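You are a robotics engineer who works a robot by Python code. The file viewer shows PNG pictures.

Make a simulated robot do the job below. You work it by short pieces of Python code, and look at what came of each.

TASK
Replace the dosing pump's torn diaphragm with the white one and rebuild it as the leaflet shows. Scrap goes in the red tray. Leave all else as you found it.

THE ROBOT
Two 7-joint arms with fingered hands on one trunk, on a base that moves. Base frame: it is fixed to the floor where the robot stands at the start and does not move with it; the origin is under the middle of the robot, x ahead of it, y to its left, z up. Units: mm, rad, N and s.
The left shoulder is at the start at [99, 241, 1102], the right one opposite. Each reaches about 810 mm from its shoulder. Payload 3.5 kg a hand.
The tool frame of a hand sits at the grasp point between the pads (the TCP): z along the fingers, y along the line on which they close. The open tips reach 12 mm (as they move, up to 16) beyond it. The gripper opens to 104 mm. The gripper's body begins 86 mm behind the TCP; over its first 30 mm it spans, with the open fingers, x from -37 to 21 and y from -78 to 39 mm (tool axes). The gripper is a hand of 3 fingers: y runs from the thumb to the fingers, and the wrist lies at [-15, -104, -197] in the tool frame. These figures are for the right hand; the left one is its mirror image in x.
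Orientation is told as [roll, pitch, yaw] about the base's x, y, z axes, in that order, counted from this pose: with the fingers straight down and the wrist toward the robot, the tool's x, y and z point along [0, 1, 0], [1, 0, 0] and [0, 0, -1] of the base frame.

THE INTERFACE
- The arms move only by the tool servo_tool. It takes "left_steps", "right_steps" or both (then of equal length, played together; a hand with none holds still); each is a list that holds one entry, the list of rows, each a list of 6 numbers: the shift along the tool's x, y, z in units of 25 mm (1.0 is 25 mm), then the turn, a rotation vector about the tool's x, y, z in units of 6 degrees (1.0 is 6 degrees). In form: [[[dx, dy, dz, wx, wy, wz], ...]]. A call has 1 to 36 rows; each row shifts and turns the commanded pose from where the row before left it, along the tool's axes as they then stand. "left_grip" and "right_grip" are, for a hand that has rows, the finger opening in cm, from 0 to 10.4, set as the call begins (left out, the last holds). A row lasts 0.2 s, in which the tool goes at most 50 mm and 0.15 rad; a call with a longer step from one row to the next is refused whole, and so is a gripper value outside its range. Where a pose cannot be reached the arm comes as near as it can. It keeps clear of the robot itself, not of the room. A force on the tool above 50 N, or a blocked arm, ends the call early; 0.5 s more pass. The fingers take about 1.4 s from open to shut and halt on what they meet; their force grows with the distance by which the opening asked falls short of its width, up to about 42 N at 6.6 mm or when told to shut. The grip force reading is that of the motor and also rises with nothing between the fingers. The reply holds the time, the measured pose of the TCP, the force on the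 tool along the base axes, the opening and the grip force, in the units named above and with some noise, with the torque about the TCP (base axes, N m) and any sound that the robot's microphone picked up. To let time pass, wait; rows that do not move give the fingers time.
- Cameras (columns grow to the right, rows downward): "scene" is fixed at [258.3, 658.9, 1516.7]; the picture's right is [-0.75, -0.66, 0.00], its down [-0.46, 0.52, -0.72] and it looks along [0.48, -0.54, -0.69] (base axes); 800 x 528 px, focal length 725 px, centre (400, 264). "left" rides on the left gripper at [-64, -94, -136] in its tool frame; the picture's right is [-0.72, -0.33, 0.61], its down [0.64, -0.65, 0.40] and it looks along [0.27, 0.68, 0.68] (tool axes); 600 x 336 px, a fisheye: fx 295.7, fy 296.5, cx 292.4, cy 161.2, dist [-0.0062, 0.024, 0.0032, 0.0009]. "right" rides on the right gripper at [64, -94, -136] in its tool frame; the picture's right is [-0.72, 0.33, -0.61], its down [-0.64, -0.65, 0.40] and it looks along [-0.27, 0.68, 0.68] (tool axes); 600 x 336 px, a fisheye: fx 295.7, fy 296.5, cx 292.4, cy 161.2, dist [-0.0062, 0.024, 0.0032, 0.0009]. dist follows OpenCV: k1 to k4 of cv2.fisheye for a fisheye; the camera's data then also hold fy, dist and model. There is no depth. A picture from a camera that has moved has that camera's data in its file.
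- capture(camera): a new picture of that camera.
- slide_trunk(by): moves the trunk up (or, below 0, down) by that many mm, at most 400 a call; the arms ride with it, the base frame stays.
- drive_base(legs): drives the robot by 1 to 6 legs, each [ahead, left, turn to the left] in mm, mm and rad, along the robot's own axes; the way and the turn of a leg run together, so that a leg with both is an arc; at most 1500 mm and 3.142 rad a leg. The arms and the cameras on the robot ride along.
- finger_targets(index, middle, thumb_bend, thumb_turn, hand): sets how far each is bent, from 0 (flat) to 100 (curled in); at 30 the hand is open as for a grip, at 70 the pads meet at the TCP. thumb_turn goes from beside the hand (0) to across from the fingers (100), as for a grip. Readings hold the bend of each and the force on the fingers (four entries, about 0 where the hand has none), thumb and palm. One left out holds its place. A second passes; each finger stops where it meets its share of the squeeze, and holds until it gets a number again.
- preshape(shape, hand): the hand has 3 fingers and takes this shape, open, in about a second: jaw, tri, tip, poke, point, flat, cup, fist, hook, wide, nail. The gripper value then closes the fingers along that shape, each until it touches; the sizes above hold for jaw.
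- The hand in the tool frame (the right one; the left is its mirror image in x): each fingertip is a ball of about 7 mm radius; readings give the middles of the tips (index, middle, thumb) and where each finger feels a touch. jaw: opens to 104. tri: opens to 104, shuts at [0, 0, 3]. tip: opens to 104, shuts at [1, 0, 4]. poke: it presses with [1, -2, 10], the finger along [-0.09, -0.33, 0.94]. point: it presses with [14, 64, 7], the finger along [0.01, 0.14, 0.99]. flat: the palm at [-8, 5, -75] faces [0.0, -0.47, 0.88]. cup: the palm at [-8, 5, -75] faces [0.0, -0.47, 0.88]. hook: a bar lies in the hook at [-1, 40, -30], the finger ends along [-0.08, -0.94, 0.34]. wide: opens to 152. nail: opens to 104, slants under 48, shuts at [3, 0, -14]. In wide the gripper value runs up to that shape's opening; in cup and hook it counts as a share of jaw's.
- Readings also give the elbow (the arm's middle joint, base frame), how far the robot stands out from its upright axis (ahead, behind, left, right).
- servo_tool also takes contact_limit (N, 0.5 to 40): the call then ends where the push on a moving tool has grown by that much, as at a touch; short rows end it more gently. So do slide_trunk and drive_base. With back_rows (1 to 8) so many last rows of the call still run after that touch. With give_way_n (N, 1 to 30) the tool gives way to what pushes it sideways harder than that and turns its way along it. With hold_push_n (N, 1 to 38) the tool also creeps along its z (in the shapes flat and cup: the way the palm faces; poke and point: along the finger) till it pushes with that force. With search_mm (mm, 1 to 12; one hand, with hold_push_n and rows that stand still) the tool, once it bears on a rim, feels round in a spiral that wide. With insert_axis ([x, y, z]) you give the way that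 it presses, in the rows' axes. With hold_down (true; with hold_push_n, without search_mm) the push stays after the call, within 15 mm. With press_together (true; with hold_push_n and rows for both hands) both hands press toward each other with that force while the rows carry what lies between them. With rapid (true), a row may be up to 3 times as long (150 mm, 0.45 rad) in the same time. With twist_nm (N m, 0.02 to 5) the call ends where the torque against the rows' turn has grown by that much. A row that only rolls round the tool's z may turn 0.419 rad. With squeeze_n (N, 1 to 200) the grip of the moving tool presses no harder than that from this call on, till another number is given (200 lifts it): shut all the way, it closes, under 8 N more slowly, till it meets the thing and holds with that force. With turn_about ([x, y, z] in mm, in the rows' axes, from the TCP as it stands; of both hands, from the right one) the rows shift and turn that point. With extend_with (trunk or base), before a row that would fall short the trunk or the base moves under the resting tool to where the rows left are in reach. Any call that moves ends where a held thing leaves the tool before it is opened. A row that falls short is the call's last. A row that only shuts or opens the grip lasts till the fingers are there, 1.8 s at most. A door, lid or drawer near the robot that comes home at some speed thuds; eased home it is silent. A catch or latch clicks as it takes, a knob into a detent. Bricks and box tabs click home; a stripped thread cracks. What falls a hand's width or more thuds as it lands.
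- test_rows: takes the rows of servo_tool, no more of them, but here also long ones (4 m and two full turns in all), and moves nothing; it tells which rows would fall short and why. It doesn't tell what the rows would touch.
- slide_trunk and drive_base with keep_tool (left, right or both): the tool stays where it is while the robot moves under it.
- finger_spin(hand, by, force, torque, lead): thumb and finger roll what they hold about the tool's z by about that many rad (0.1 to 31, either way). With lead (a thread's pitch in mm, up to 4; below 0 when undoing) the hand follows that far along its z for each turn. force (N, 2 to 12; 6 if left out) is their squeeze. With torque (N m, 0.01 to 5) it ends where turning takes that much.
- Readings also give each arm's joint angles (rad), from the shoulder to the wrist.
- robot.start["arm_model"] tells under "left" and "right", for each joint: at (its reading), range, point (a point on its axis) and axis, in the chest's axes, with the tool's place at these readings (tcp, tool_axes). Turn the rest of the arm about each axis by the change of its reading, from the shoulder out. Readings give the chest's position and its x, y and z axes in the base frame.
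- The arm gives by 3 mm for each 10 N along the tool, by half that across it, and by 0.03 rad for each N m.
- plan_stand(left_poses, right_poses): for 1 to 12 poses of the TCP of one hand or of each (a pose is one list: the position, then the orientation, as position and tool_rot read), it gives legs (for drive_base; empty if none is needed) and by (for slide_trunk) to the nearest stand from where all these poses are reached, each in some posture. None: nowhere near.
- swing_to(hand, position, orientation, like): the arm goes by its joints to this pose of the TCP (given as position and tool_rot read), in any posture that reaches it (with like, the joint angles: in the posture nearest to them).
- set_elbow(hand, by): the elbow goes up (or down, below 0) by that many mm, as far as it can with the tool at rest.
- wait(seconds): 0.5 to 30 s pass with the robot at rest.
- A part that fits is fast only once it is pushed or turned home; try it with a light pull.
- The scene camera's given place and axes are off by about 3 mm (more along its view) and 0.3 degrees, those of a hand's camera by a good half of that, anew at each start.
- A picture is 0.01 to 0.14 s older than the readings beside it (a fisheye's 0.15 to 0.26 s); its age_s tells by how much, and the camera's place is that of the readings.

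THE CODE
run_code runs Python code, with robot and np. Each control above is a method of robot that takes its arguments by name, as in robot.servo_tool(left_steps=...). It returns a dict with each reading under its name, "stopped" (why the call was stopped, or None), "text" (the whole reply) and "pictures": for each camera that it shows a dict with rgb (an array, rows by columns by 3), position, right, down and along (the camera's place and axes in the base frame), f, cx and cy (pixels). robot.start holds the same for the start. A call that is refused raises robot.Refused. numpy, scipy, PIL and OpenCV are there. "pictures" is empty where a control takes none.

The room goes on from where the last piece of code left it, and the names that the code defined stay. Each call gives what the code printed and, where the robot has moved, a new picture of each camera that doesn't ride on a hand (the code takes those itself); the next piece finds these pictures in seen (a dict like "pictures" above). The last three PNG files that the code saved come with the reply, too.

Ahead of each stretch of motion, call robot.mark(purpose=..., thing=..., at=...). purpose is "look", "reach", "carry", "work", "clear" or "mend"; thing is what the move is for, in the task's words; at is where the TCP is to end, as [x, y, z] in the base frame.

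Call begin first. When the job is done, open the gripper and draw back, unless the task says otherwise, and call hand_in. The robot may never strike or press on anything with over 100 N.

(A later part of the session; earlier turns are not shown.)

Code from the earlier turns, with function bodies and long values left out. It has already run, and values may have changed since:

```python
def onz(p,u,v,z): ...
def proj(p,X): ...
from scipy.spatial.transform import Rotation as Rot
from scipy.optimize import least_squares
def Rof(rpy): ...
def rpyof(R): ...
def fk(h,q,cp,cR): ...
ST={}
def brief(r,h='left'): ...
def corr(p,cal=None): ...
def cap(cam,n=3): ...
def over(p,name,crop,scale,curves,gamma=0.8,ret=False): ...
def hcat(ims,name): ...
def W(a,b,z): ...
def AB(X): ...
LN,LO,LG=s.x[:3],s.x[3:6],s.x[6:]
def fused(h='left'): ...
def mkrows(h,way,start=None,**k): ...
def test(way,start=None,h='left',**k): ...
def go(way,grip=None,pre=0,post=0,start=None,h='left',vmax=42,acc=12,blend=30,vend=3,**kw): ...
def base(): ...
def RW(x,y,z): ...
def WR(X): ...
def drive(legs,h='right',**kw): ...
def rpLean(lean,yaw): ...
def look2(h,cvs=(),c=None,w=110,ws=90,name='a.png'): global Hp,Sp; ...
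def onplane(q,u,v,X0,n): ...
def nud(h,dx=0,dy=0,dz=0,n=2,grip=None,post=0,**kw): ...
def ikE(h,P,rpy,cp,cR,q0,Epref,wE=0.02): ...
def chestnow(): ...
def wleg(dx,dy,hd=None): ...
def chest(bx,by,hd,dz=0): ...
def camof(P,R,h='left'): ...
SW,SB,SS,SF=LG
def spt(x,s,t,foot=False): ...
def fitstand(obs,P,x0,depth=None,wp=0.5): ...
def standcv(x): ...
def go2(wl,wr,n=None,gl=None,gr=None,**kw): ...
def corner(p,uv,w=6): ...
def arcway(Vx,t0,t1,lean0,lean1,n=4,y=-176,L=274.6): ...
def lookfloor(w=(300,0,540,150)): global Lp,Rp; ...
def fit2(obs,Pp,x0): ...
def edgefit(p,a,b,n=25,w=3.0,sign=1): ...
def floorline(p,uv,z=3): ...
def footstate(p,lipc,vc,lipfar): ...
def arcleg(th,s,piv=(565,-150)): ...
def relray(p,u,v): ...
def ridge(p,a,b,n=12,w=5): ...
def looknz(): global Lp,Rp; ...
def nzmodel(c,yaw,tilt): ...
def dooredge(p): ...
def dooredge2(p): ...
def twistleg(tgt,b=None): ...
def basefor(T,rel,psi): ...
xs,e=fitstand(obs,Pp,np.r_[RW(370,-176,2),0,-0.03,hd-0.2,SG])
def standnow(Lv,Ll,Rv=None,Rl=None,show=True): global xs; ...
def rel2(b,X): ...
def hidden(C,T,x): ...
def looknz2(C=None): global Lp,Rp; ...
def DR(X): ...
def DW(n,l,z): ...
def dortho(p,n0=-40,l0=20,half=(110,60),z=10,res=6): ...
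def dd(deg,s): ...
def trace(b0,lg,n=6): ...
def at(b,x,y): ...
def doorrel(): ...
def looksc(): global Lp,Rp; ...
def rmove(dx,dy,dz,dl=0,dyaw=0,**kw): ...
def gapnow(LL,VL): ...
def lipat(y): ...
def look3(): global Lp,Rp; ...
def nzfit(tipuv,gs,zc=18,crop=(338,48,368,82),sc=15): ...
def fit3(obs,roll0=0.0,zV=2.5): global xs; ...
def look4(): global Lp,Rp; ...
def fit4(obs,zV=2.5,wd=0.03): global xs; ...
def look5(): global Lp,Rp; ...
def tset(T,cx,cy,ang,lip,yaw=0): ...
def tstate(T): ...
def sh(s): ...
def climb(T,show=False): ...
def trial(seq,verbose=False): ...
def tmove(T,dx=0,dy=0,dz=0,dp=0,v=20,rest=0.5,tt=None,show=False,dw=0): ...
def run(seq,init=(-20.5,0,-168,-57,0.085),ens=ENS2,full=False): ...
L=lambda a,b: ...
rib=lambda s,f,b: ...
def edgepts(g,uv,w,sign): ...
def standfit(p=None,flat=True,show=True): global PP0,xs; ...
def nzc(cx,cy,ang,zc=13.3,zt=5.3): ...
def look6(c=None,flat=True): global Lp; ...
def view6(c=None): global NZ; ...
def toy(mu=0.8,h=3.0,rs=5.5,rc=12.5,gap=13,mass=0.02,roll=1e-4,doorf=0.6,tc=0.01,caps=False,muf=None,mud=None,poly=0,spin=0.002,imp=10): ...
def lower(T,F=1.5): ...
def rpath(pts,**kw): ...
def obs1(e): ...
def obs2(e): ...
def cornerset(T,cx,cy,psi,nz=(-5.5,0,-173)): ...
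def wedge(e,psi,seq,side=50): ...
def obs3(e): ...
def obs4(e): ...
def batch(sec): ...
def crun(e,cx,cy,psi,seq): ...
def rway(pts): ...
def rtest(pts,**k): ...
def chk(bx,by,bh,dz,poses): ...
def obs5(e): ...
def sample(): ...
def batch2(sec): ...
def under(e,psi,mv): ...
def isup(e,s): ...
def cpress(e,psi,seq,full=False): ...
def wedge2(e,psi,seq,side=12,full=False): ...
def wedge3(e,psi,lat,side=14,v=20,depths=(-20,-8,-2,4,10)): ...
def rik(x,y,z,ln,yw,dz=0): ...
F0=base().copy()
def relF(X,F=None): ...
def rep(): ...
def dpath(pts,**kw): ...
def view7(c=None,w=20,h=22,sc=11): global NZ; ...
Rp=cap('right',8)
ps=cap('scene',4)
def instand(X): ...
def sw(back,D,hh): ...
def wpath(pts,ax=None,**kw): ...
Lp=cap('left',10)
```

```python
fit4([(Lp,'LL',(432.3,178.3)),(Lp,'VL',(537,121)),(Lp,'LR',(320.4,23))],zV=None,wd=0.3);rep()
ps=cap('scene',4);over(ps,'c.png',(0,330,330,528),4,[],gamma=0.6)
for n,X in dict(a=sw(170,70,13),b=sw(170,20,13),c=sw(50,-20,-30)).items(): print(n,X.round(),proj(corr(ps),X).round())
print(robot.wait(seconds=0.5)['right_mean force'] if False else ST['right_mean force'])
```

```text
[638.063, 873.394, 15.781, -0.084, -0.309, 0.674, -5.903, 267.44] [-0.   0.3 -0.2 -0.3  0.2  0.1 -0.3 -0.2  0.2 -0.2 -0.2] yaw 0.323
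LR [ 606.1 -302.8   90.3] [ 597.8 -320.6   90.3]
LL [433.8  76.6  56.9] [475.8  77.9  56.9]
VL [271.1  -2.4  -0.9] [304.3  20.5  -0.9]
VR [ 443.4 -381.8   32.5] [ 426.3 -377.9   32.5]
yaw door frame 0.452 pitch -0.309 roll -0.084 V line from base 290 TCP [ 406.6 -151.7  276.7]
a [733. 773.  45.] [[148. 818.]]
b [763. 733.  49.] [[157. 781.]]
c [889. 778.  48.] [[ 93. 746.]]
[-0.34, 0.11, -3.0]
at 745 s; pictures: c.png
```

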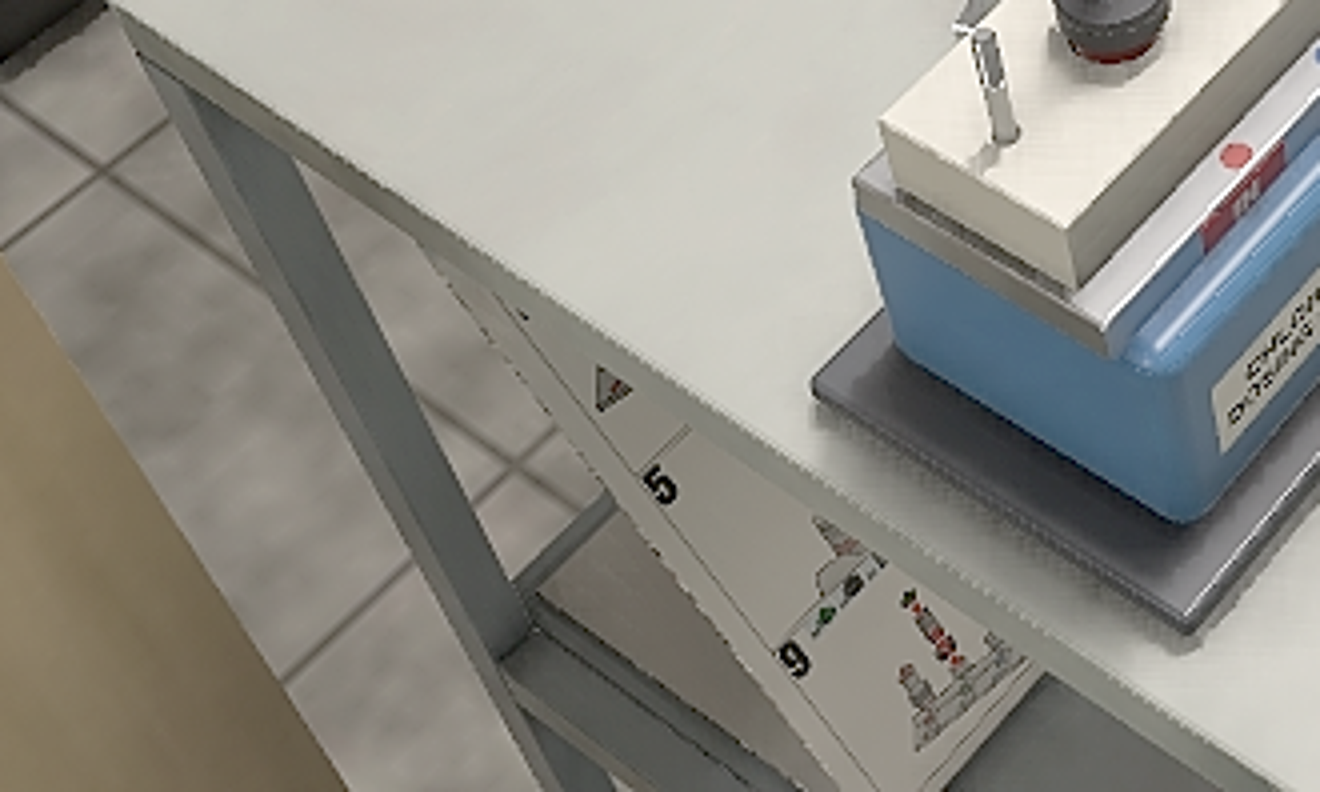

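```python
print(base(),ST['trunk travel left (down, up)'],ST['chest position'],fused('right'),fused('left'))
print('stand home',LO,'W',W(168,-140,0),AB(np.r_[LO[:2],0]))
# stand pose relative to the hand
Pr,rr=fused('right');Rs=Rot.from_euler('xyz',xs[3:6]).as_matrix();SIH=(Rof(rr).T@(xs[:3]-Pr),Rof(rr).T@Rs)
def standpts(P,rp):
    R_=Rof(rp);V=P+R_@SIH[0];Rs=R_@SIH[1]
    return {k:V+Rs@np.array(v) for k,v in dict(VL=(0,209,0),VR=(0,-209,0),LL=(190,209,0),LR=(190,-209,0),TL=(146,209,263),TR=(146,-209,263),bay=(20,-150,13)).items()}
def handfor(yaw,roll=-0.085,pitch=-0.3): return tuple(rpyof(Rot.from_euler('xyz',[roll,pitch,yaw]).as_matrix()@SIH[1].T))
print(handfor(0.18),handfor(0.35))
def track(h,seq,q0,wE=0.003,n=6):
    "seq: (base x,y,heading, trunk dz, TCP rel x,y,z, rpy with yaw relative to the base)"
    q=np.array(q0);E=None
    for A,B in zip(seq[:-1],seq[1:]):
        for s in np.linspace(0,1,n+1)[1:]:
            v=(1-s)*np.array(A)+s*np.array(B);cp,cR=chest(*v[:4]);c,sn=np.cos(v[2]),np.sin(v[2]);P=np.array([v[0]+c*v[4]-sn*v[5],v[1]+sn*v[4]+c*v[5],v[6]]);rp=(v[7],v[8],v[9]+v[2])
            E=fk(h,q,cp,cR)[2][3];q,err,mg,E=ikE(h,P,rp,cp,cR,q,E,wE)
        print('  ',np.round(v[:7]).astype(int).tolist(),'err %.1f'%err,'q',q.round(2).tolist(),'min margin %.2f j%d'%(mg.min(),mg.argmin()+1),'elbow',E.round())
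    return q
b=base();hr=handfor(0.18);h0=(rr[0],rr[1],rr[2]-b[2])
seq=[(*b,-166,420,-145,277,*h0),(*b,-166,420,-160,350,hr[0],hr[1],hr[2]-0.18+0.05),(*b,100,400,-180,616,hr[0],hr[1],hr[2]-0.18+0.05),(*b,100,400,-220,900,hr[0],hr[1],hr[2]-0.18),(*b,100,400,-330,1170,hr[0],hr[1],hr[2]-0.3),(430,800,0.15,100,464,-590,1170,hr[0],hr[1],hr[2]-0.15),(430,800,0.15,100,464,-590,1095,0,0.45,0.03)]
track('right',seq,ST['right_joint angles'])
```

```text
[233.6  915.6    0.35] [-33.0, 721.0] [377.5, 970.8, 938.6] (array([677.34, 923.64, 276.73]), array([-0.16,  0.27,  0.52])) (array([ 666.07, 1262.78,  272.15]), array([-0.  , -0.  , -0.79]))
stand home [818.05 266.73   0.18] W [843.63 267.31   0.  ] (142.6, -136.9, 0.0)
(np.float64(-0.15796247302830335), np.float64(0.2799504126094985), np.float64(0.025489175443680484)) (np.float64(-0.15796247302830335), np.float64(0.2799504126094985), np.float64(0.19548917544368055))
   [234, 916, 0, -166, 420, -160, 350] err 0.0 q [1.34, 0.46, -2.09, 1.65, -2.76, 1.17, -1.29] min margin 0.10 j5 elbow [703. 711. 748.]
   [234, 916, 0, 100, 400, -180, 616] err 0.0 q [1.09, 0.45, -2.05, 1.43, -2.63, 0.99, -1.47] min margin 0.23 j5 elbow [ 626.  689. 1031.]
   [234, 916, 0, 100, 400, -220, 900] err 0.0 q [1.51, 0.9, -1.68, 2.23, -2.2, 1.56, -1.68] min margin 0.28 j4 elbow [ 645.  577. 1160.]
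   [234, 916, 0, 100, 400, -330, 1170] err 0.0 q [2.43, 1.13, -1.77, 2.03, -1.49, 1.81, -2.1] min margin 0.19 j6 elbow [ 579.  508. 1301.]
   [430, 800, 0, 100, 464, -590, 1170] err 27.4 q [2.76, 1.22, -2.39, 1.34, -1.57, 1.46, -3.0] min margin 0.00 j7 elbow [ 648.  310. 1299.]
   [430, 800, 0, 100, 464, -590, 1095] err 53.5 q [2.41, 1.29, -2.13, 1.33, -1.57, 1.48, -3.0] min margin 0.00 j7 elbow [ 663.  306. 1261.]
at 745 s; pictures: none, as the robot has not moved
```

```python
def sol(h,bp,dz,P,rp,q0):
    cp,cR=chest(*bp,dz);q=np.array(q0)
    for wE in (0.002,0.0005): q,err,mg,E=ikE(h,P,rp,cp,cR,q,fk(h,q,cp,cR)[2][3],wE)
    return q,err,mg,E
qa=[2.0,1.0,-1.7,2.0,-1.7,1.6,-1.9]
TP=W(168+135,-140,1095)
for bx,by in [(430,790),(500,750),(560,750),(600,760)]:
    for hd in (-0.6,-0.3,0,0.3,0.6,0.9):
        o=[]
        for dz in (100,):
            for P,rp in [(W(230,-100,1170),(-0.158,0.28,0.03)),(TP,(0,0.35,0.1)),(TP+[-50,0,70],(0.25,0.28,0.03))]:
                q,err,mg,E=sol('right',(bx,by,hd),dz,P,rp,qa);o.append('e%.0f m%.2f j%d'%(err,mg.min(),mg.argmin()+1))
        print(bx,by,hd,o,q.round(2),E.round())
```

```text
430 790 -0.6 ['e38 m0.00 j7', 'e88 m0.00 j7', 'e67 m0.00 j7'] [ 1.89  0.28 -1.3   0.73 -1.57  1.39 -3.  ] [ 556.  345. 1267.]
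430 790 -0.3 ['e9 m0.00 j7', 'e54 m0.00 j7', 'e34 m0.00 j7'] [ 1.88  0.7  -1.24  0.93 -1.57  1.58 -3.  ] [ 600.  303. 1256.]
430 790 0 ['e0 m0.03 j7', 'e35 m0.00 j7', 'e15 m0.00 j7'] [ 1.84  1.18 -1.12  1.15 -1.57  1.73 -3.  ] [ 631.  281. 1234.]
430 790 0.3 ['e2 m0.00 j7', 'e34 m0.00 j7', 'e17 m0.00 j7'] [ 2.02  1.66 -1.22  1.33 -1.57  1.84 -3.  ] [ 650.  289. 1212.]
430 790 0.6 ['e26 m0.00 j7', 'e51 m0.00 j7', 'e38 m0.00 j7'] [ 1.82  2.11 -0.96  1.41 -1.57  1.89 -3.  ] [ 660.  328. 1202.]
430 790 0.9 ['e67 m0.00 j2', 'e80 m0.00 j7', 'e75 m0.00 j7'] [ 1.74  2.54 -0.92  1.41 -1.57  1.84 -3.  ] [ 659.  388. 1210.]
500 750 -0.6 ['e0 m0.00 j7', 'e46 m0.00 j7', 'e23 m0.00 j7'] [ 1.84  0.36 -1.16  0.91 -1.57  1.6  -3.  ] [ 608.  285. 1256.]
500 750 -0.3 ['e0 m0.18 j7', 'e15 m0.00 j7', 'e0 m0.04 j7'] [ 1.98  0.88 -1.43  1.21 -1.34  1.58 -2.96] [ 623.  236. 1265.]
500 750 0 ['e0 m0.21 j6', 'e0 m0.00 j7', 'e0 m0.13 j7'] [ 2.08  1.4  -1.44  1.52 -1.37  1.68 -2.87] [ 637.  217. 1236.]
500 750 0.3 ['e0 m0.12 j7', 'e5 m0.00 j7', 'e0 m0.04 j7'] [ 1.43  1.97 -0.85  1.64 -1.22  1.64 -2.96] [ 632.  240. 1247.]
500 750 0.6 ['e5 m0.00 j6', 'e28 m0.00 j7', 'e10 m0.00 j6'] [ 1.93  2.26 -0.95  1.63 -1.45  2.01 -3.  ] [ 688.  286. 1178.]
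500 750 0.9 ['e78 m0.00 j7', 'e68 m0.00 j7', 'e60 m0.00 j7'] [ 1.83  2.57 -0.85  1.5  -1.53  2.01 -3.  ] [ 721.  349. 1190.]
560 750 -0.6 ['e0 m0.11 j7', 'e25 m0.00 j7', 'e3 m0.00 j7'] [ 1.77  0.49 -1.03  1.11 -1.57  1.73 -3.  ] [ 637.  259. 1237.]
560 750 -0.3 ['e0 m0.25 j7', 'e0 m0.00 j7', 'e0 m0.13 j7'] [ 2.    1.08 -1.43  1.49 -1.3   1.59 -2.87] [ 627.  213. 1257.]
560 750 0 ['e0 m0.10 j6', 'e0 m0.06 j7', 'e0 m0.13 j7'] [ 0.65  1.72 -0.08  1.72 -1.2   1.59 -2.87] [ 628.  211. 1255.]
560 750 0.3 ['e0 m0.11 j7', 'e2 m0.00 j7', 'e0 m0.04 j7'] [ 1.61  2.13 -0.95  1.8  -1.18  1.71 -2.96] [ 641.  242. 1231.]
560 750 0.6 ['e12 m0.00 j7', 'e31 m0.00 j7', 'e13 m0.00 j7'] [ 1.9   2.44 -0.92  1.75 -1.33  2.01 -3.  ] [ 692.  292. 1176.]
560 750 0.9 ['e131 m0.00 j7', 'e87 m0.00 j7', 'e105 m0.00 j7'] [ 1.78  2.57 -0.86  1.45 -1.5   2.01 -3.  ] [ 781.  348. 1202.]
600 760 -0.6 ['e0 m0.13 j7', 'e18 m0.00 j7', 'e0 m0.00 j7'] [ 1.91  0.68 -1.33  1.26 -1.32  1.6  -3.  ] [ 625.  248. 1262.]
600 760 -0.3 ['e0 m0.24 j7', 'e0 m0.02 j7', 'e0 m0.13 j7'] [ 2.02  1.21 -1.41  1.61 -1.27  1.62 -2.87] [ 630.  214. 1249.]
600 760 0 ['e0 m0.17 j7', 'e0 m0.05 j7', 'e0 m0.10 j7'] [ 1.22  1.79 -0.61  1.8  -1.17  1.63 -2.9 ] [ 632.  222. 1246.]
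600 760 0.3 ['e0 m0.04 j7', 'e8 m0.00 j7', 'e0 m0.00 j7'] [ 1.71  2.22 -0.98  1.84 -1.17  1.78 -3.  ] [ 652.  258. 1217.]
600 760 0.6 ['e36 m0.00 j2', 'e41 m0.00 j7', 'e26 m0.00 j6'] [ 1.88  2.56 -0.89  1.8  -1.28  2.01 -3.  ] [ 697.  311. 1177.]
600 760 0.9 ['e171 m0.00 j7', 'e115 m0.00 j7', 'e142 m0.00 j7'] [ 1.75  2.57 -0.87  1.39 -1.52  2.01 -3.  ] [ 822.  358. 1210.]
at 745 s; pictures: none, as the robot has not moved
```

```python
def chest(bx,by,hd,dz=0):
    pit=np.interp(dz,[-200,0,100,250,550],[0.47,0.2235,0.127,0.03,0.0]);cx=np.interp(dz,[-200,0,100,250,550],[150,80,45,10,0]);Rz=Rot.from_euler('z',hd).as_matrix()
    return np.array([bx,by,0])+Rz@np.array([cx,0,1105+dz]),Rz@Rot.from_euler('y',pit).as_matrix()
qa=[1.3,0.9,-1.7,1.5,-1.9,1.2,-2.0]
for dz in (300,450):
  for bx,by in [(500,750),(560,750)]:
    for hd in (-0.3,0,0.3):
        o=[]
        for P,rp in [(W(150,150,1170),(-0.158,0.28,0.03)),(W(150,-100,1170),(-0.158,0.28,0.03)),(TP,(0,0.35,0.0)),(TP+[-50,0,70],(0.25,0.28,0.0))]:
            q,err,mg,E=sol('right',(bx,by,hd),dz,P,rp,qa);o.append('e%.0f m%.2f j%d'%(err,mg.min(),mg.argmin()+1))
        print(dz,bx,by,hd,o,q.round(2),E.round())
print(robot.plan_stand(right_poses=[[*map(float,W(150,-100,1170)),-0.158,0.28,0.03],[*map(float,TP),0,0.35,0.0],[*map(float,TP+[-50,0,70]),0.25,0.28,0.0]])['text'])
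```

```text
300 500 750 -0.3 ['e0 m0.20 j4', 'e0 m0.31 j7', 'e13 m0.00 j7', 'e5 m0.00 j7'] [ 1.37  0.86 -1.28  1.23 -1.57  1.24 -3.  ] [ 597.  247. 1363.]
300 500 750 0 ['e12 m0.00 j4', 'e0 m0.30 j4', 'e0 m0.08 j7', 'e0 m0.07 j7'] [ 0.92  1.39 -0.88  1.56 -1.52  1.2  -2.93] [ 599.  217. 1371.]
300 500 750 0.3 ['e60 m0.00 j4', 'e0 m0.15 j4', 'e0 m0.14 j7', 'e0 m0.02 j7'] [ 1.69  1.96 -1.73  1.75 -1.44  1.12 -2.98] [ 599.  226. 1391.]
300 560 750 -0.3 ['e4 m0.00 j4', 'e0 m0.32 j7', 'e0 m0.05 j7', 'e0 m0.05 j7'] [ 1.32  1.07 -1.28  1.5  -1.54  1.22 -2.95] [ 599.  223. 1366.]
300 560 750 0 ['e50 m0.00 j4', 'e0 m0.12 j4', 'e0 m0.19 j7', 'e0 m0.09 j7'] [ 1.17  1.63 -1.27  1.79 -1.42  1.05 -2.92] [ 601.  207. 1408.]
300 560 750 0.3 ['e97 m0.00 j4', 'e0 m0.01 j2', 'e0 m0.21 j7', 'e0 m0.00 j7'] [ 1.72  2.17 -1.72  1.93 -1.47  1.16 -3.  ] [ 599.  232. 1382.]
450 500 750 -0.3 ['e0 m0.40 j4', 'e0 m0.43 j7', 'e31 m0.00 j7', 'e21 m0.00 j7'] [ 1.21  0.78 -1.54  1.11 -1.57  0.85 -3.  ] [ 603.  265. 1471.]
450 500 750 0 ['e0 m0.16 j4', 'e0 m0.49 j4', 'e5 m0.00 j7', 'e6 m0.00 j7'] [ 0.77  1.25 -1.1   1.38 -1.57  0.83 -3.  ] [ 615.  232. 1476.]
450 500 750 0.3 ['e9 m0.00 j4', 'e0 m0.34 j4', 'e0 m0.10 j7', 'e7 m0.00 j7'] [ 2.09  1.89 -2.5   1.59 -1.57  0.75 -3.  ] [ 625.  231. 1496.]
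450 560 750 -0.3 ['e0 m0.20 j4', 'e0 m0.47 j7', 'e10 m0.00 j7', 'e9 m0.00 j7'] [ 1.16  0.97 -1.52  1.33 -1.57  0.83 -3.  ] [ 613.  239. 1476.]
450 560 750 0 ['e1 m0.00 j4', 'e0 m0.32 j4', 'e0 m0.15 j7', 'e1 m0.00 j7'] [ 0.26  1.38 -0.67  1.59 -1.57  0.77 -3.  ] [ 623.  216. 1489.]
450 560 750 0.3 ['e39 m0.00 j4', 'e0 m0.22 j4', 'e0 m0.32 j7', 'e7 m0.00 j7'] [ 1.73  2.   -2.26  1.77 -1.57  0.65 -3.  ] [ 639.  226. 1521.]
legs: [[75.0, -225.0, 0.0], [0.0, 0.0, 0.262]]
by: 400.0
at 745 s; pictures: scene
```

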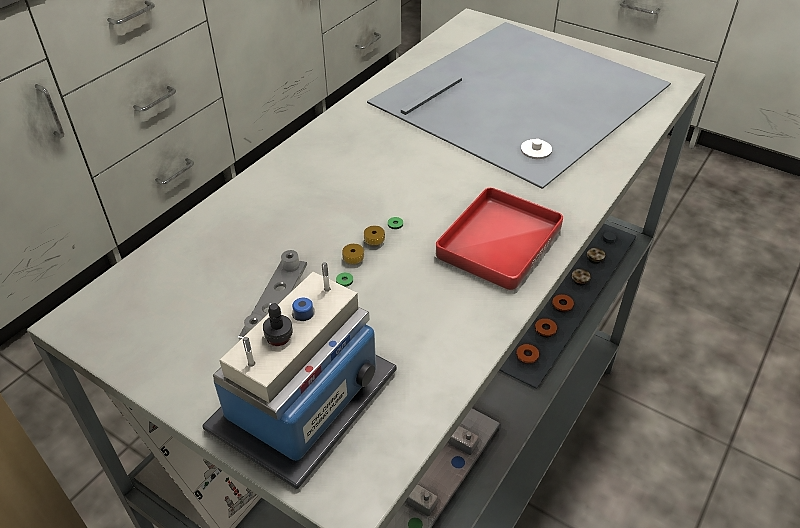

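```python
robot.mark(purpose='mend',thing='leaflet stand with the nozzle in it',at=[float(x) for x in RW(405,-190,640)])
hd=base()[2];hr=(-0.165,0.27)
way=[(RW(412,-155,335),(*hr,hd+0.0)),(RW(405,-175,480),(*hr,hd-0.15)),(RW(405,-190,640),(*hr,hd-0.15))]
r=go(way,h='right',vmax=22,acc=3,blend=40,vend=1.5,post=2)
Lp=cap('left',8);over(Lp,'b.png',(0,0,600,336),2,[],gamma=0.6);print('door',dooredge2(cap('scene'))[[1,2,3,4,6,7]])
Rp=cap('right',6);over(Rp,'c.png',(0,0,600,336),2,[],gamma=0.6)
```

```text
Traceback (most recent call last):
  File "code244", line 4, in <module>
    r=go(way,h='right',vmax=22,acc=3,blend=40,vend=1.5,post=2)
  File "code69", line 16, in go
    assert t.startswith('every row'),'nothing moved: '+t
           ~~~~~~~~~~~~^^^^^^^^^^^^^
AssertionError: nothing moved: right hand would fall short: row 19, 20, 21, 22, 24 (row 19: joint 4 at its end (1 is at the shoulder); short by 5.0 mm and 0.0 rad; the last pose is in reach with the trunk moved by 50.0 mm; with extend_with the robot looks for a place from which the rows are in reach)
at 745 s; pictures: scene
```

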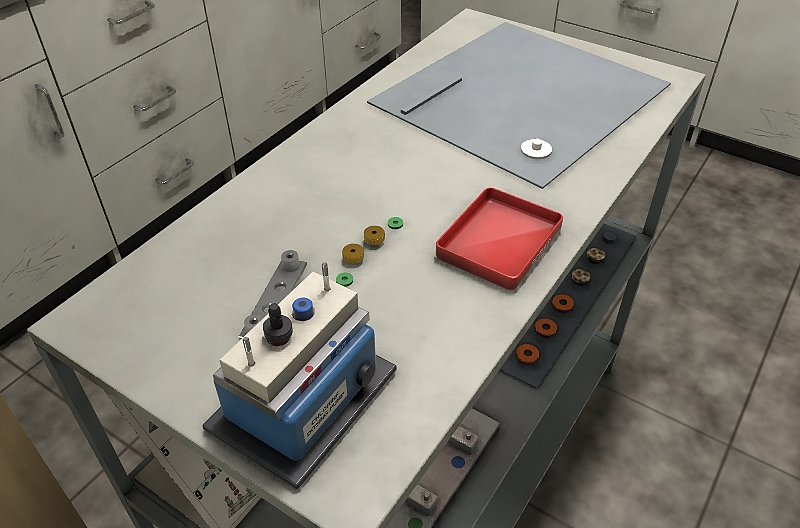

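```python
way=[(RW(412,-155,335),(*hr,hd+0.0)),(RW(410,-175,450),(*hr,hd-0.15)),(RW(415,-195,560),(*hr,hd-0.15))]
r=go(way,h='right',vmax=20,acc=3,blend=40,vend=1.5,post=2)
Lp=cap('left',8);over(Lp,'b.png',(0,0,600,336),2,[],gamma=0.6);print('door',dooredge2(cap('scene'))[[1,2,3,4,6,7]])
Rp=cap('right',6);over(Rp,'c.png',(0,0,600,336),2,[],gamma=0.6)
```

```text
t 749.4 stop: None | P [690.4, 875.8, 560.7] rot [-0.168, 0.273, 0.203] F [0.2, 0.7, -3.1] T [0.04, 0.0, 0.03] gap 0.0 gf 32.1 
    tips [[5.4, -3.0, 0.6], [-11.0, -0.8, 1.3], [-1.5, -13.7, 3.7]] ff [20.9, 11.5, 0.0, 0.0, 31.8, 0.0]
    > left_mean force: [-0.07, 0.41, -0.3]
    > right_mean force: [0.01, -0.09, -2.49]
    > right_touch: [[5.2, -7.0, 1.3], [-12.0, -6.5, 2.8], [-0.6, -8.6, 3.5]]
    > right joints allow a turn about the tool's z of: [4.887, -1.047]
    > stops so far: 1
    rows 22 camP [689.1 877.1 560. ] [-0.1691, 0.2725, 0.2043] q [1.906, 0.744, -2.162, 2.424, -2.443, 1.503, -1.19] elbow [760.5, 660.1, 887.1]
door [ 4.3 17.3 30.2 15.9 66.  82.4]
at 749 s; pictures: scene, b.png, c.png
```

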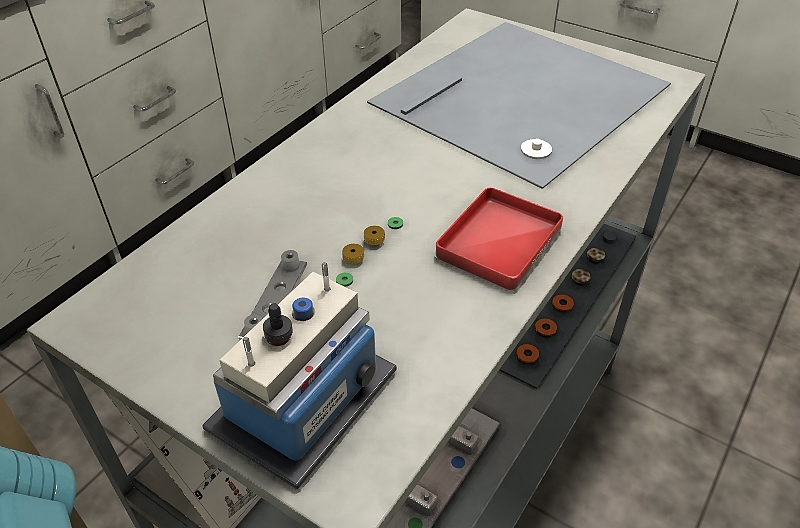

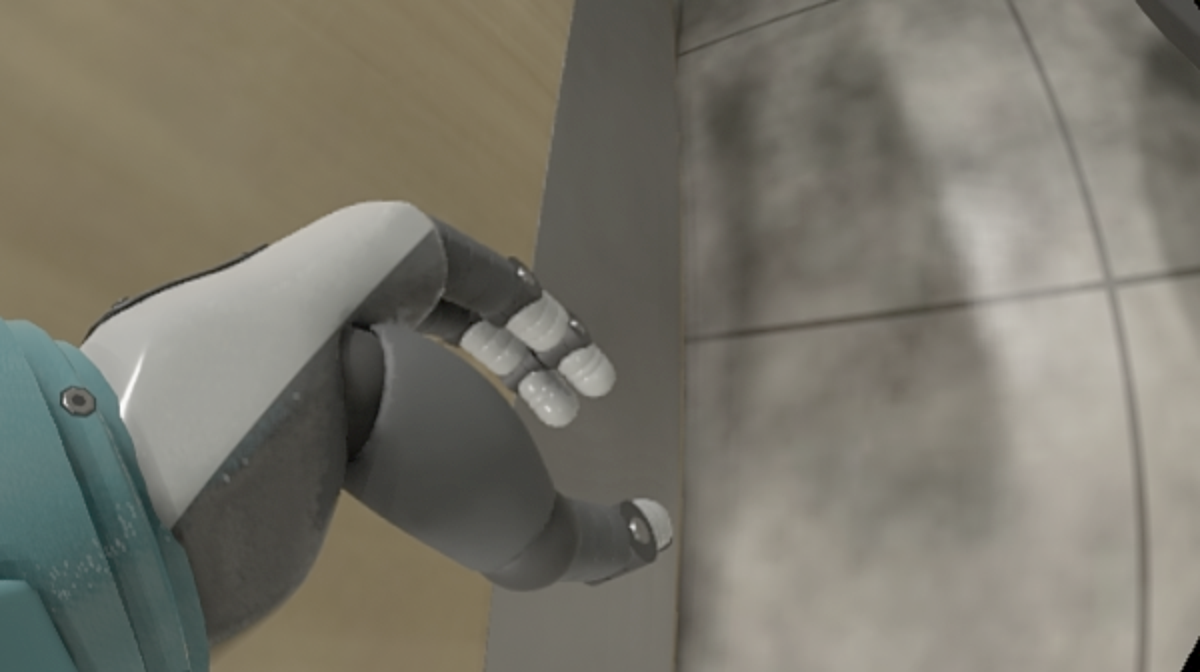

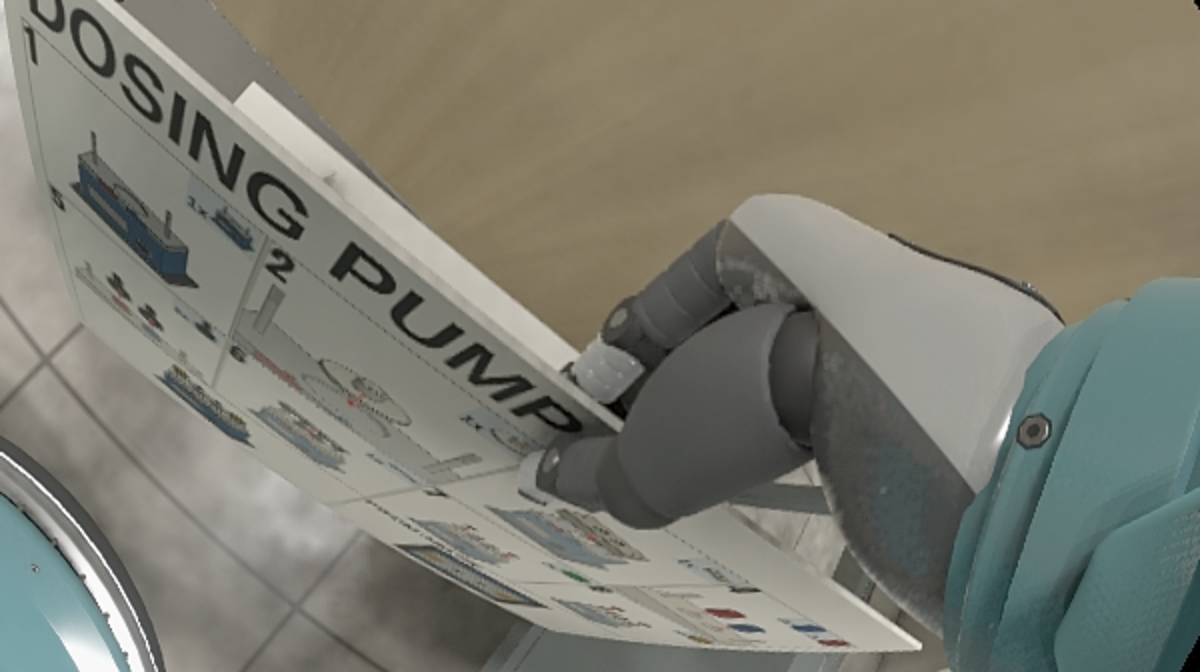

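```python
robot.mark(purpose='carry',thing='leaflet stand with the fallen nozzle',at=[float(x) for x in W(230,-140,1340)])
r=brief(robot.slide_trunk(by=330),'right');print(r['trunk travel left (down, up)'],WR(r['chest position']),r['chest axes'],r['right_joint angles'],r['left_joint angles'],WR(r['left_position']),WR(r['left_elbow']),WR(r['right_elbow']),r['stands out'])
Lp=cap('left',8);over(Lp,'b.png',(0,0,600,336),2,[],gamma=0.6)
Rp=cap('right',6);over(Rp,'c.png',(0,0,600,336),2,[],gamma=0.6)
print([relF(onz(corr(Lp),u,2,0)) for u in (345,400,480,560)])
```

```text
t 754.1 stop: None | P [689.8, 875.0, 890.4] rot [-0.171, 0.27, 0.204] F [-0.6, -0.3, -3.8] T [0.04, -0.02, -0.03] gap 0.0 gf 32.0 
    tips [[6.3, -3.2, 0.8], [-10.3, -0.8, 1.3], [-1.5, -13.7, 3.7]] ff [20.3, 11.8, 0.0, 0.0, 31.4, 0.0]
    > right_touch: [[5.2, -6.4, 0.7], [-11.5, -5.2, 2.3], [-0.8, -9.2, 3.7]]
    > stops so far: 1
    > the left hand was carried 72.0 mm aside
[-363.0, 391.0] [  30.1    1.6 1268. ] [[0.9335, 0.3488, -0.0829], [-0.3499, 0.9368, 0.0002], [0.0777, 0.0288, 0.9966]] [1.48, 0.717, -1.922, 1.997, -2.297, 1.354, -1.588] [0.92, 0.23, -1.035, 0.408, 1.934, -0.618, -1.78] [599.2 179.2 745.1] [ 278.2  288.  1078.5] [ 291.5 -411.3 1214.6] [636.0, 240.0, 356.0, 488.0]
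[array([ 1220.1, -1469.4,     0. ]), array([  827.3, -1066.8,     0. ]), array([ 471.3, -742.1,   -0. ]), array([ 217.2, -543.3,    0. ])]
at 754 s; pictures: scene, b.png, c.png
```

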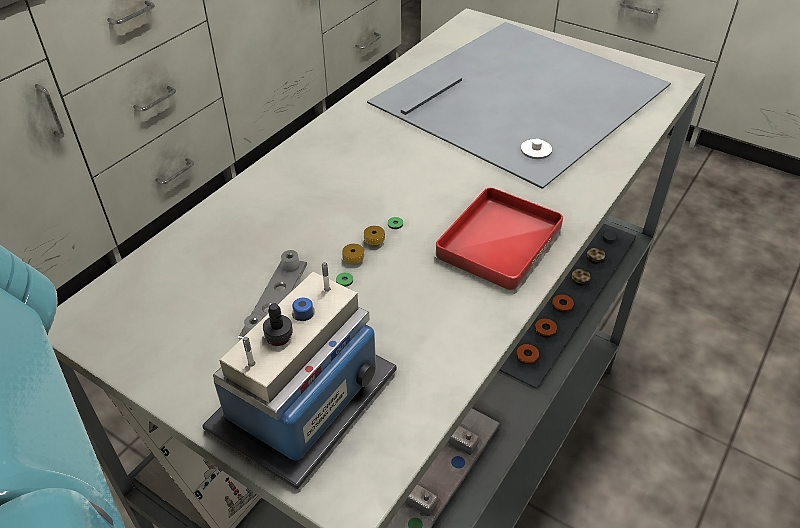

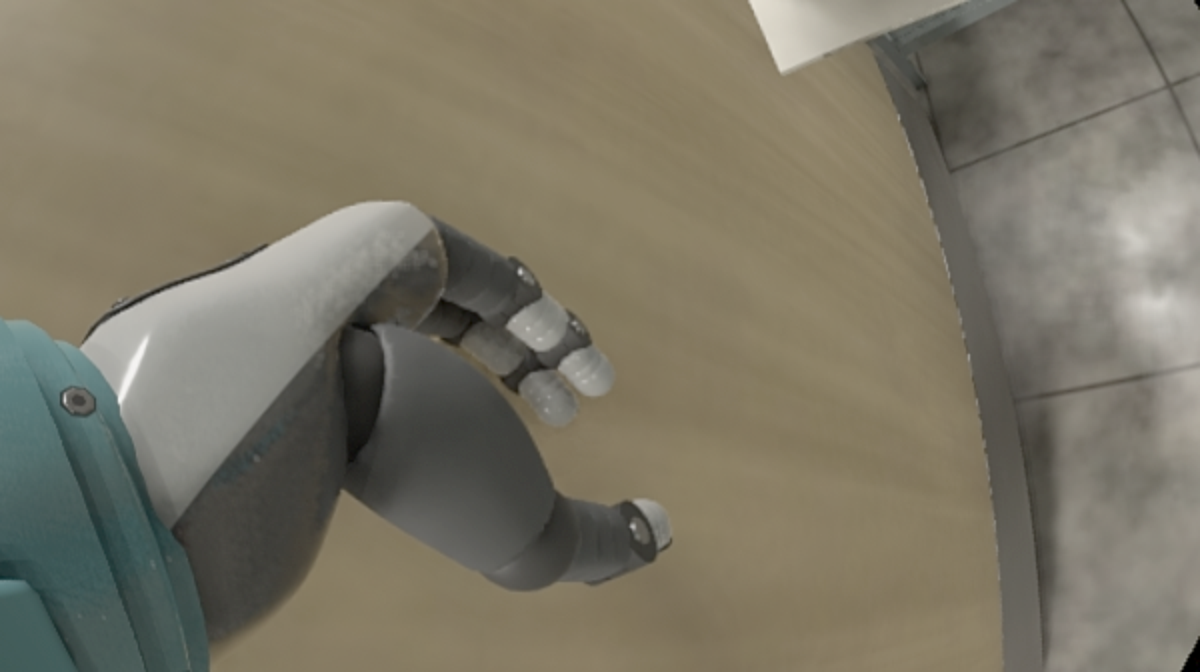

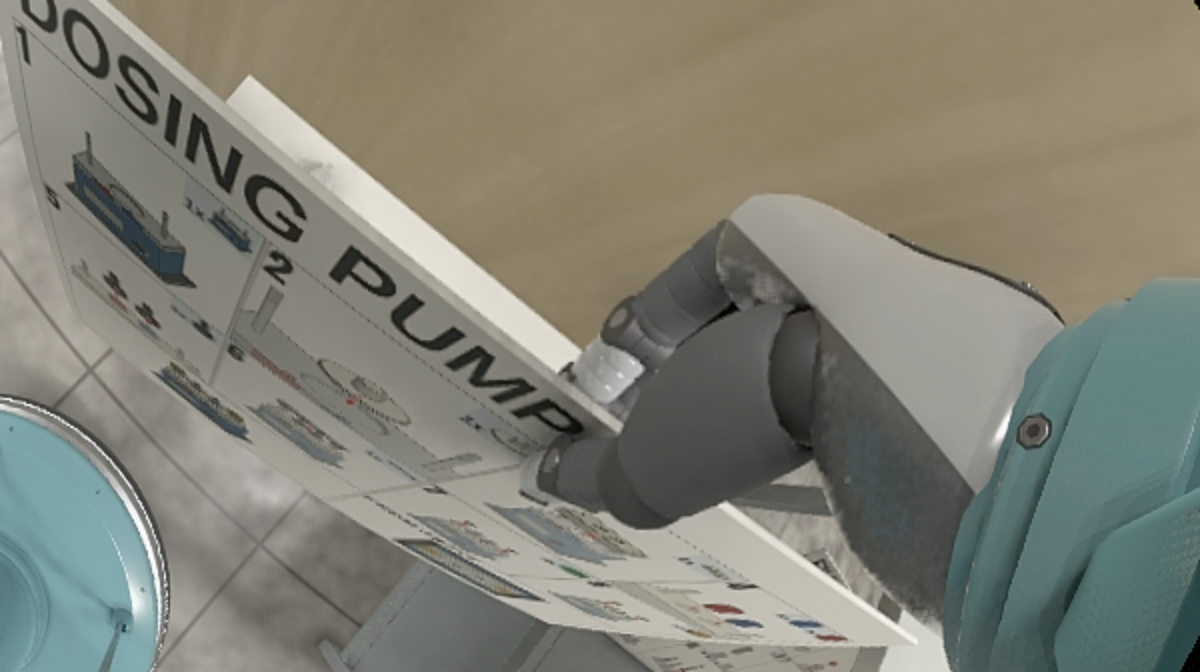

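```python
def fitR(obs,p=None):
    "stand's pose from corner pixels in the right camera"
    global xs,SIH
    p=p or Rp;Pr,rr=fused('right');tt=np.array(ST['right_fingertips']);Pp=Pr+Rof(rr)@((tt[:2].mean(0)+tt[2])/2);R_=Rof(rr)
    K={'VL':(SW/2,0,False),'LL':(SW/2,SF,True),'LR':(-SW/2,SF,True),'TL':(SW/2,SB,False),'VR':(-SW/2,0,False),'TR':(-SW/2,SB,False)}
    x0=np.r_[Pr+R_@SIH[0],Rot.from_matrix(R_@SIH[1]).as_euler('xyz'),-4,265]
    f=lambda x:np.r_[np.concatenate([proj(corr(p),spt(x,*K[k]))[0]-uv for k,uv in obs]),0.5*(spt(x,x[6],x[7])-Pp),0.05*(x[6]+4),0.05*(x[7]-265)]
    s=least_squares(f,x0);xs=s.x;SIH=(R_.T@(xs[:3]-Pr),R_.T@Rot.from_euler('xyz',xs[3:6]).as_matrix())
    print('V',xs[:3].round(),'roll %.3f pitch %.3f yaw %.3f (hand %.3f) pinch s %.1f t %.1f'%(*xs[3:6],rr[2],*xs[6:]),'res',s.fun.round(1)[:2*len(obs)])
fitR([('LL',(124.3,37.3)),('VL',(39,160)),('TR',(459,322.5))])
hd=base()[2]
for z,y in [(1340,-420),(1300,-420)]:
    way=[(RW(420,-260,1050),(*hr,hd-0.45)),(RW(430,y,z),(*hr,hd-1.19))]
    rows=mkrows('right',way,vmax=25,acc=3,blend=60,vend=1.5);print(len(rows),robot.test_rows(right_steps=[rows])['text'][:300])
```

```text
V [643. 835. 631.] roll -0.059 pitch -0.329 yaw 0.365 (hand 0.204) pinch s 7.7 t 264.3 res [ 0.4  0.6 -0.3 -0.6  0.1 -0.6]
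30 every row is in reach
right fingertips at the last pose, as now bent (base frame): [[782.0, 674.0, 1340.0], [772.0, 662.0, 1342.0], [769.0, 678.0, 1341.0]]
28 every row is in reach
right fingertips at the last pose, as now bent (base frame): [[782.0, 674.0, 1299.0], [772.0, 662.0, 1301.0], [769.0, 678.0, 1301.0]]
at 754 s; pictures: scene
```

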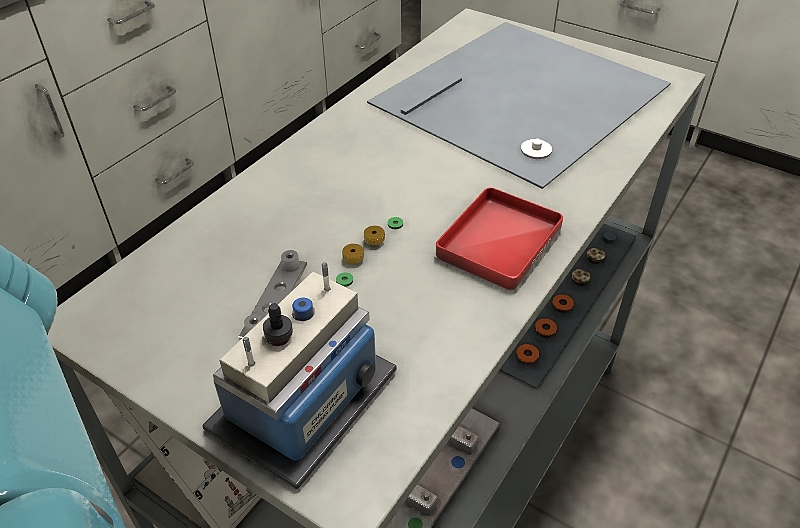

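```python
b=base();m=np.array([85,850,0.45]);e=np.array([40,540,1.215])
legs=[twistleg(m,b),twistleg(e,m)];print(legs)
r=drive(legs,contact_limit=15)
Rp=cap('right',6);over(Rp,'c.png',(0,0,600,336),2,[],gamma=0.6);print('door',dooredge2(cap('scene'))[[1,2,3,4,6,7]])
Lp=cap('left',6);over(Lp,'b.png',(0,0,600,336),2,[],gamma=0.6)
```

```text
[[np.float64(-162.48310959120903), np.float64(-2.473837599839357), np.float64(0.09900000000000003)], [np.float64(-266.0064514177391), np.float64(-179.7062852506937), np.float64(0.7650000000000001)]]
t 764.5 stop: None | P [371.4, 863.5, 890.9] rot [-0.17, 0.269, 1.062] F [0.1, 0.0, -2.7] T [-0.01, 0.02, 0.0] gap 0.0 gf 32.1 
    tips [[6.3, -3.2, 0.8], [-10.3, -0.8, 1.3], [-2.0, -14.4, 2.6]] ff [19.8, 11.5, 0.0, 0.0, 30.5, 0.1]
    > right_touch: [[4.7, -6.6, 1.0], [-12.1, -5.1, 2.8], [-0.6, -8.8, 2.9]]
    > stops so far: 1
    base [42.6, 544.1, 1.218] stands out [637.0, 240.0, 356.0, 488.0]
door [ 46.5  80.9  50.8  35.4 116.6  71.2]
at 765 s; pictures: scene, c.png, b.png
```

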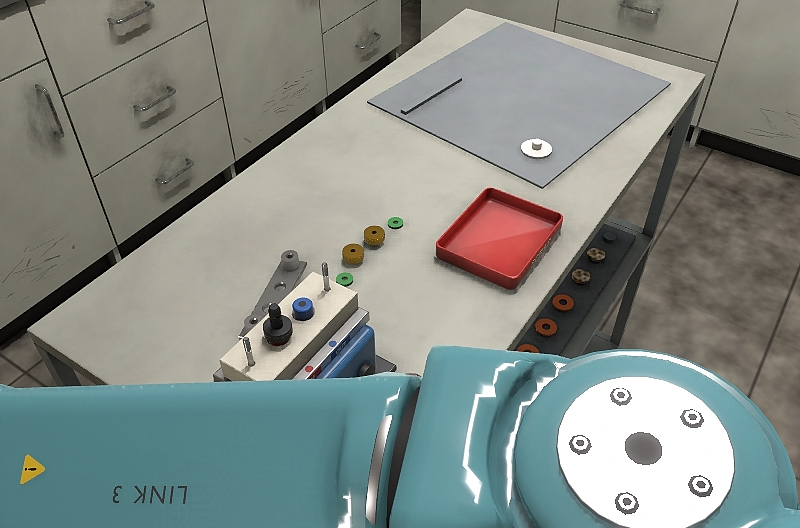

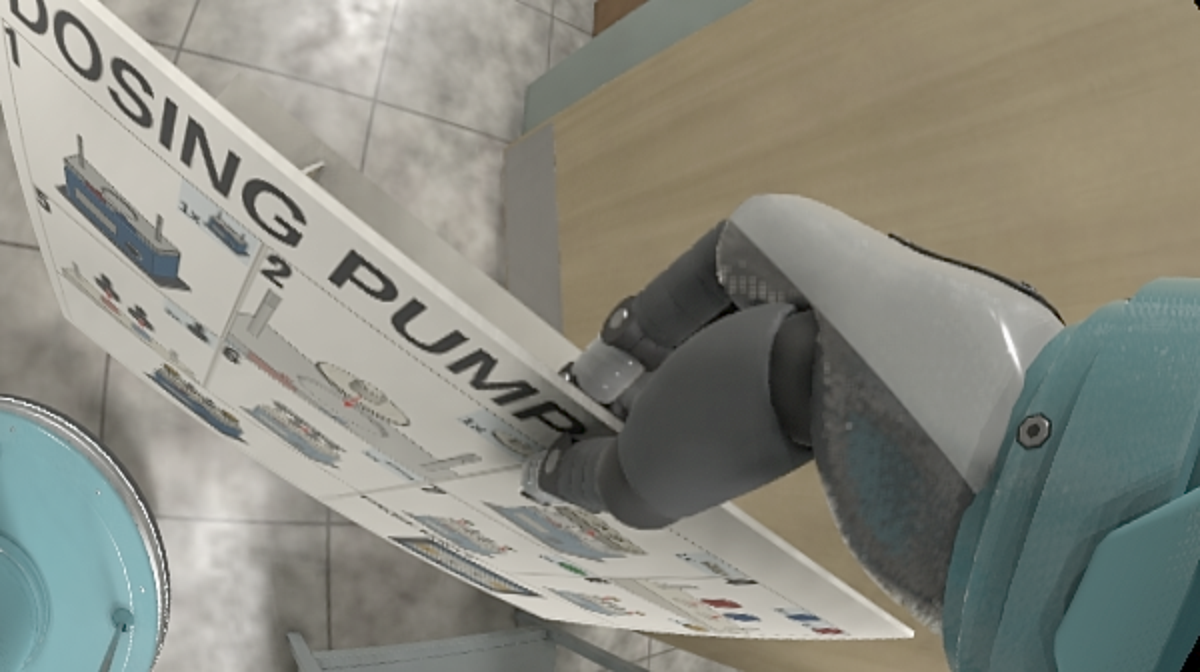

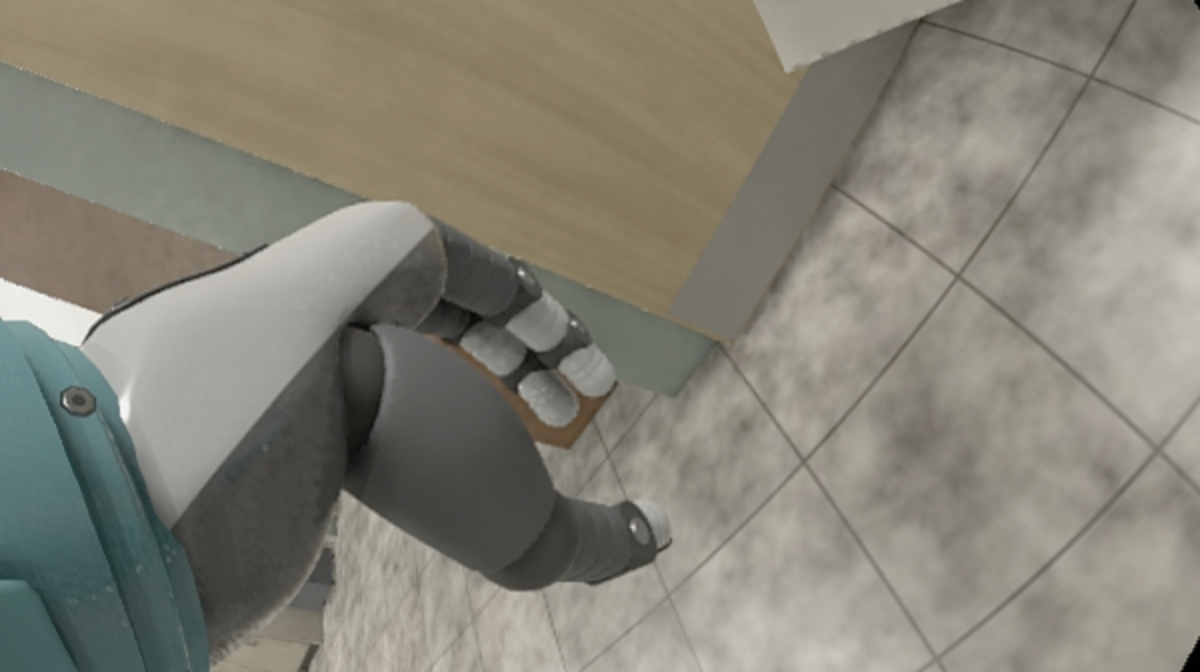

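```python
fitR([('LL',(113.5,41)),('VL',(32,157.5)),('TR',(457,318))])
def standcloud(P,rp):
    R_=Rof(rp);V=P+R_@SIH[0];Rs=R_@SIH[1];s=np.linspace(-209,209,15)
    pts=[(t*np.cos(SS),y,t*np.sin(SS)) for y in s for t in (0,100,200,301)]+[(190,y,0) for y in s]
    return V+np.array(pts)@Rs.T
def segd(X,A,B):
    d=B-A;t=np.clip((X-A)@d/(d@d),0,1);return np.linalg.norm(X-(A+t[:,None]*d),axis=1).min()
def doorx(y): return 734+(1510-y)*(958-734)/(1510-600)
def clear(way,bp=None,q0=None,n=5):
    cp,cR=chestnow();P0,r0=fused('right');q=np.array(q0 or ST['right_joint angles']);prev=(P0,r0)
    for w in way:
        for s in np.linspace(0,1,n+1)[1:]:
            P=prev[0]*(1-s)+s*w[0];rp=tuple(np.array(prev[1])*(1-s)+s*np.array(w[1]));E=fk('right',q,cp,cR)[2][3];q,err,mg,E=ikE('right',P,rp,cp,cR,q,E,0.002);pts=fk('right',q,cp,cR)[2];C=standcloud(P,rp)
            dd_=min([doorx(c[1])-c[0] for c in C if c[1]>570] or [999])
            print(WR(P).round(),'e%.0f m%.2f j%d'%(err,mg.min(),mg.argmin()+1),'upper %.0f fore %.0f door %.0f zmin %.0f'%(segd(C,pts[1],pts[3]),segd(C,pts[3],pts[5]),dd_,C[:,2].min()),'elbow',WR(E).round(),'xmax %.0f ymin %.0f'%(C[:,0].max(),C[:,1].min()))
        prev=w
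hd=base()[2];hr=(-0.2,0.27)
way=[(RW(440,-300,1120),(*hr,hd-0.5)),(RW(450,-520,1345),(*hr,hd-1.19))];clear(way)
```

```text
V [356. 799. 630.] roll -0.131 pitch -0.298 yaw 1.229 (hand 1.063) pinch s -23.7 t 267.2 res [ 0.6  0.  -0.3  0.  -0.1 -0.4]
[ 418. -218.  937.] e0 m0.46 j4 upper 270 fore 190 door 258 zmin 648 elbow [ 277. -437. 1233.] xmax 632 ymin 707
[ 424. -238.  983.] e0 m0.43 j4 upper 254 fore 190 door 241 zmin 693 elbow [ 266. -451. 1260.] xmax 655 ymin 694
[ 429. -259. 1028.] e0 m0.43 j4 upper 240 fore 190 door 224 zmin 738 elbow [ 255. -461. 1289.] xmax 676 ymin 680
[ 435. -280. 1074.] e0 m0.41 j6 upper 228 fore 190 door 209 zmin 783 elbow [ 243. -468. 1317.] xmax 696 ymin 668
[ 440. -300. 1120.] e0 m0.36 j6 upper 215 fore 188 door 195 zmin 828 elbow [ 230. -471. 1343.] xmax 714 ymin 656
[ 442. -344. 1165.] e0 m0.28 j6 upper 198 fore 178 door 174 zmin 873 elbow [ 208. -480. 1361.] xmax 746 ymin 627
[ 444. -388. 1210.] e0 m0.20 j6 upper 182 fore 166 door 157 zmin 918 elbow [ 193. -483. 1377.] xmax 774 ymin 603
[ 446. -432. 1255.] e0 m0.13 j6 upper 172 fore 157 door 144 zmin 963 elbow [ 186. -478. 1394.] xmax 798 ymin 582
[ 448. -476. 1300.] e0 m0.07 j6 upper 172 fore 154 door 133 zmin 1008 elbow [ 188. -465. 1415.] xmax 818 ymin 566
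[ 450. -520. 1345.] e0 m0.03 j6 upper 190 fore 156 door 92 zmin 1053 elbow [ 208. -437. 1434.] xmax 835 ymin 555
at 765 s; pictures: none, as the robot has not moved
```

```python
way=[(RW(440,-300,1110),(*hr,hd-0.5)),(RW(440,-510,1300),(*hr,hd-1.19))]
r=go(way,h='right',vmax=24,acc=2.5,blend=80,vend=1.5,post=1)
if r['stopped'] is None:
    r=brief(robot.slide_trunk(by=80),'right');print(r['trunk travel left (down, up)'],r['right_joint angles'],r['stands out'])
Rp=cap('right',6);over(Rp,'c.png',(0,0,600,336),2,[],gamma=0.6)
```

```text
t 771.5 stop: None | P [673.1, 781.1, 1300.6] rot [-0.197, 0.27, 0.032] F [0.5, -0.8, -2.9] T [0.04, -0.01, 0.01] gap 0.0 gf 32.1 
    tips [[6.3, -3.2, 0.8], [-11.2, -1.0, 1.4], [-2.4, -12.9, 4.0]] ff [19.9, 11.7, 0.0, 0.0, 30.9, 0.0]
    > right_touch: [[5.8, -6.9, 1.3], [-12.9, -4.7, 3.2], [-1.6, -9.3, 3.4]]
    > right joints allow a turn about the tool's z of: [0.524, -1.047]
    > stops so far: 1
    rows 33 camP [ 672.4  781.5 1298.7] [-0.1938, 0.2704, 0.0349] q [2.471, 0.963, -2.016, 1.176, -1.705, 2.009, -2.058] elbow [554.2, 560.1, 1404.2]
t 773.0 stop: None | P [672.7, 781.0, 1379.7] rot [-0.197, 0.268, 0.032] F [0.1, 0.0, -2.7] T [0.06, -0.03, 0.0] gap 0.0 gf 32.3 
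    tips [[6.3, -3.2, 0.8], [-11.2, -1.0, 1.4], [-2.4, -12.9, 4.0]] ff [19.9, 11.8, 0.0, 0.0, 31.0, 0.1]
    > right_touch: [[5.2, -7.4, 0.7], [-11.5, -5.4, 4.0], [-1.6, -8.3, 2.6]]
    > stops so far: 1
[-443.0, 311.0] [2.356, 0.923, -1.941, 1.091, -1.749, 2.005, -2.091] [640.0, 240.0, 335.0, 572.0]
at 773 s; pictures: scene, c.png
```

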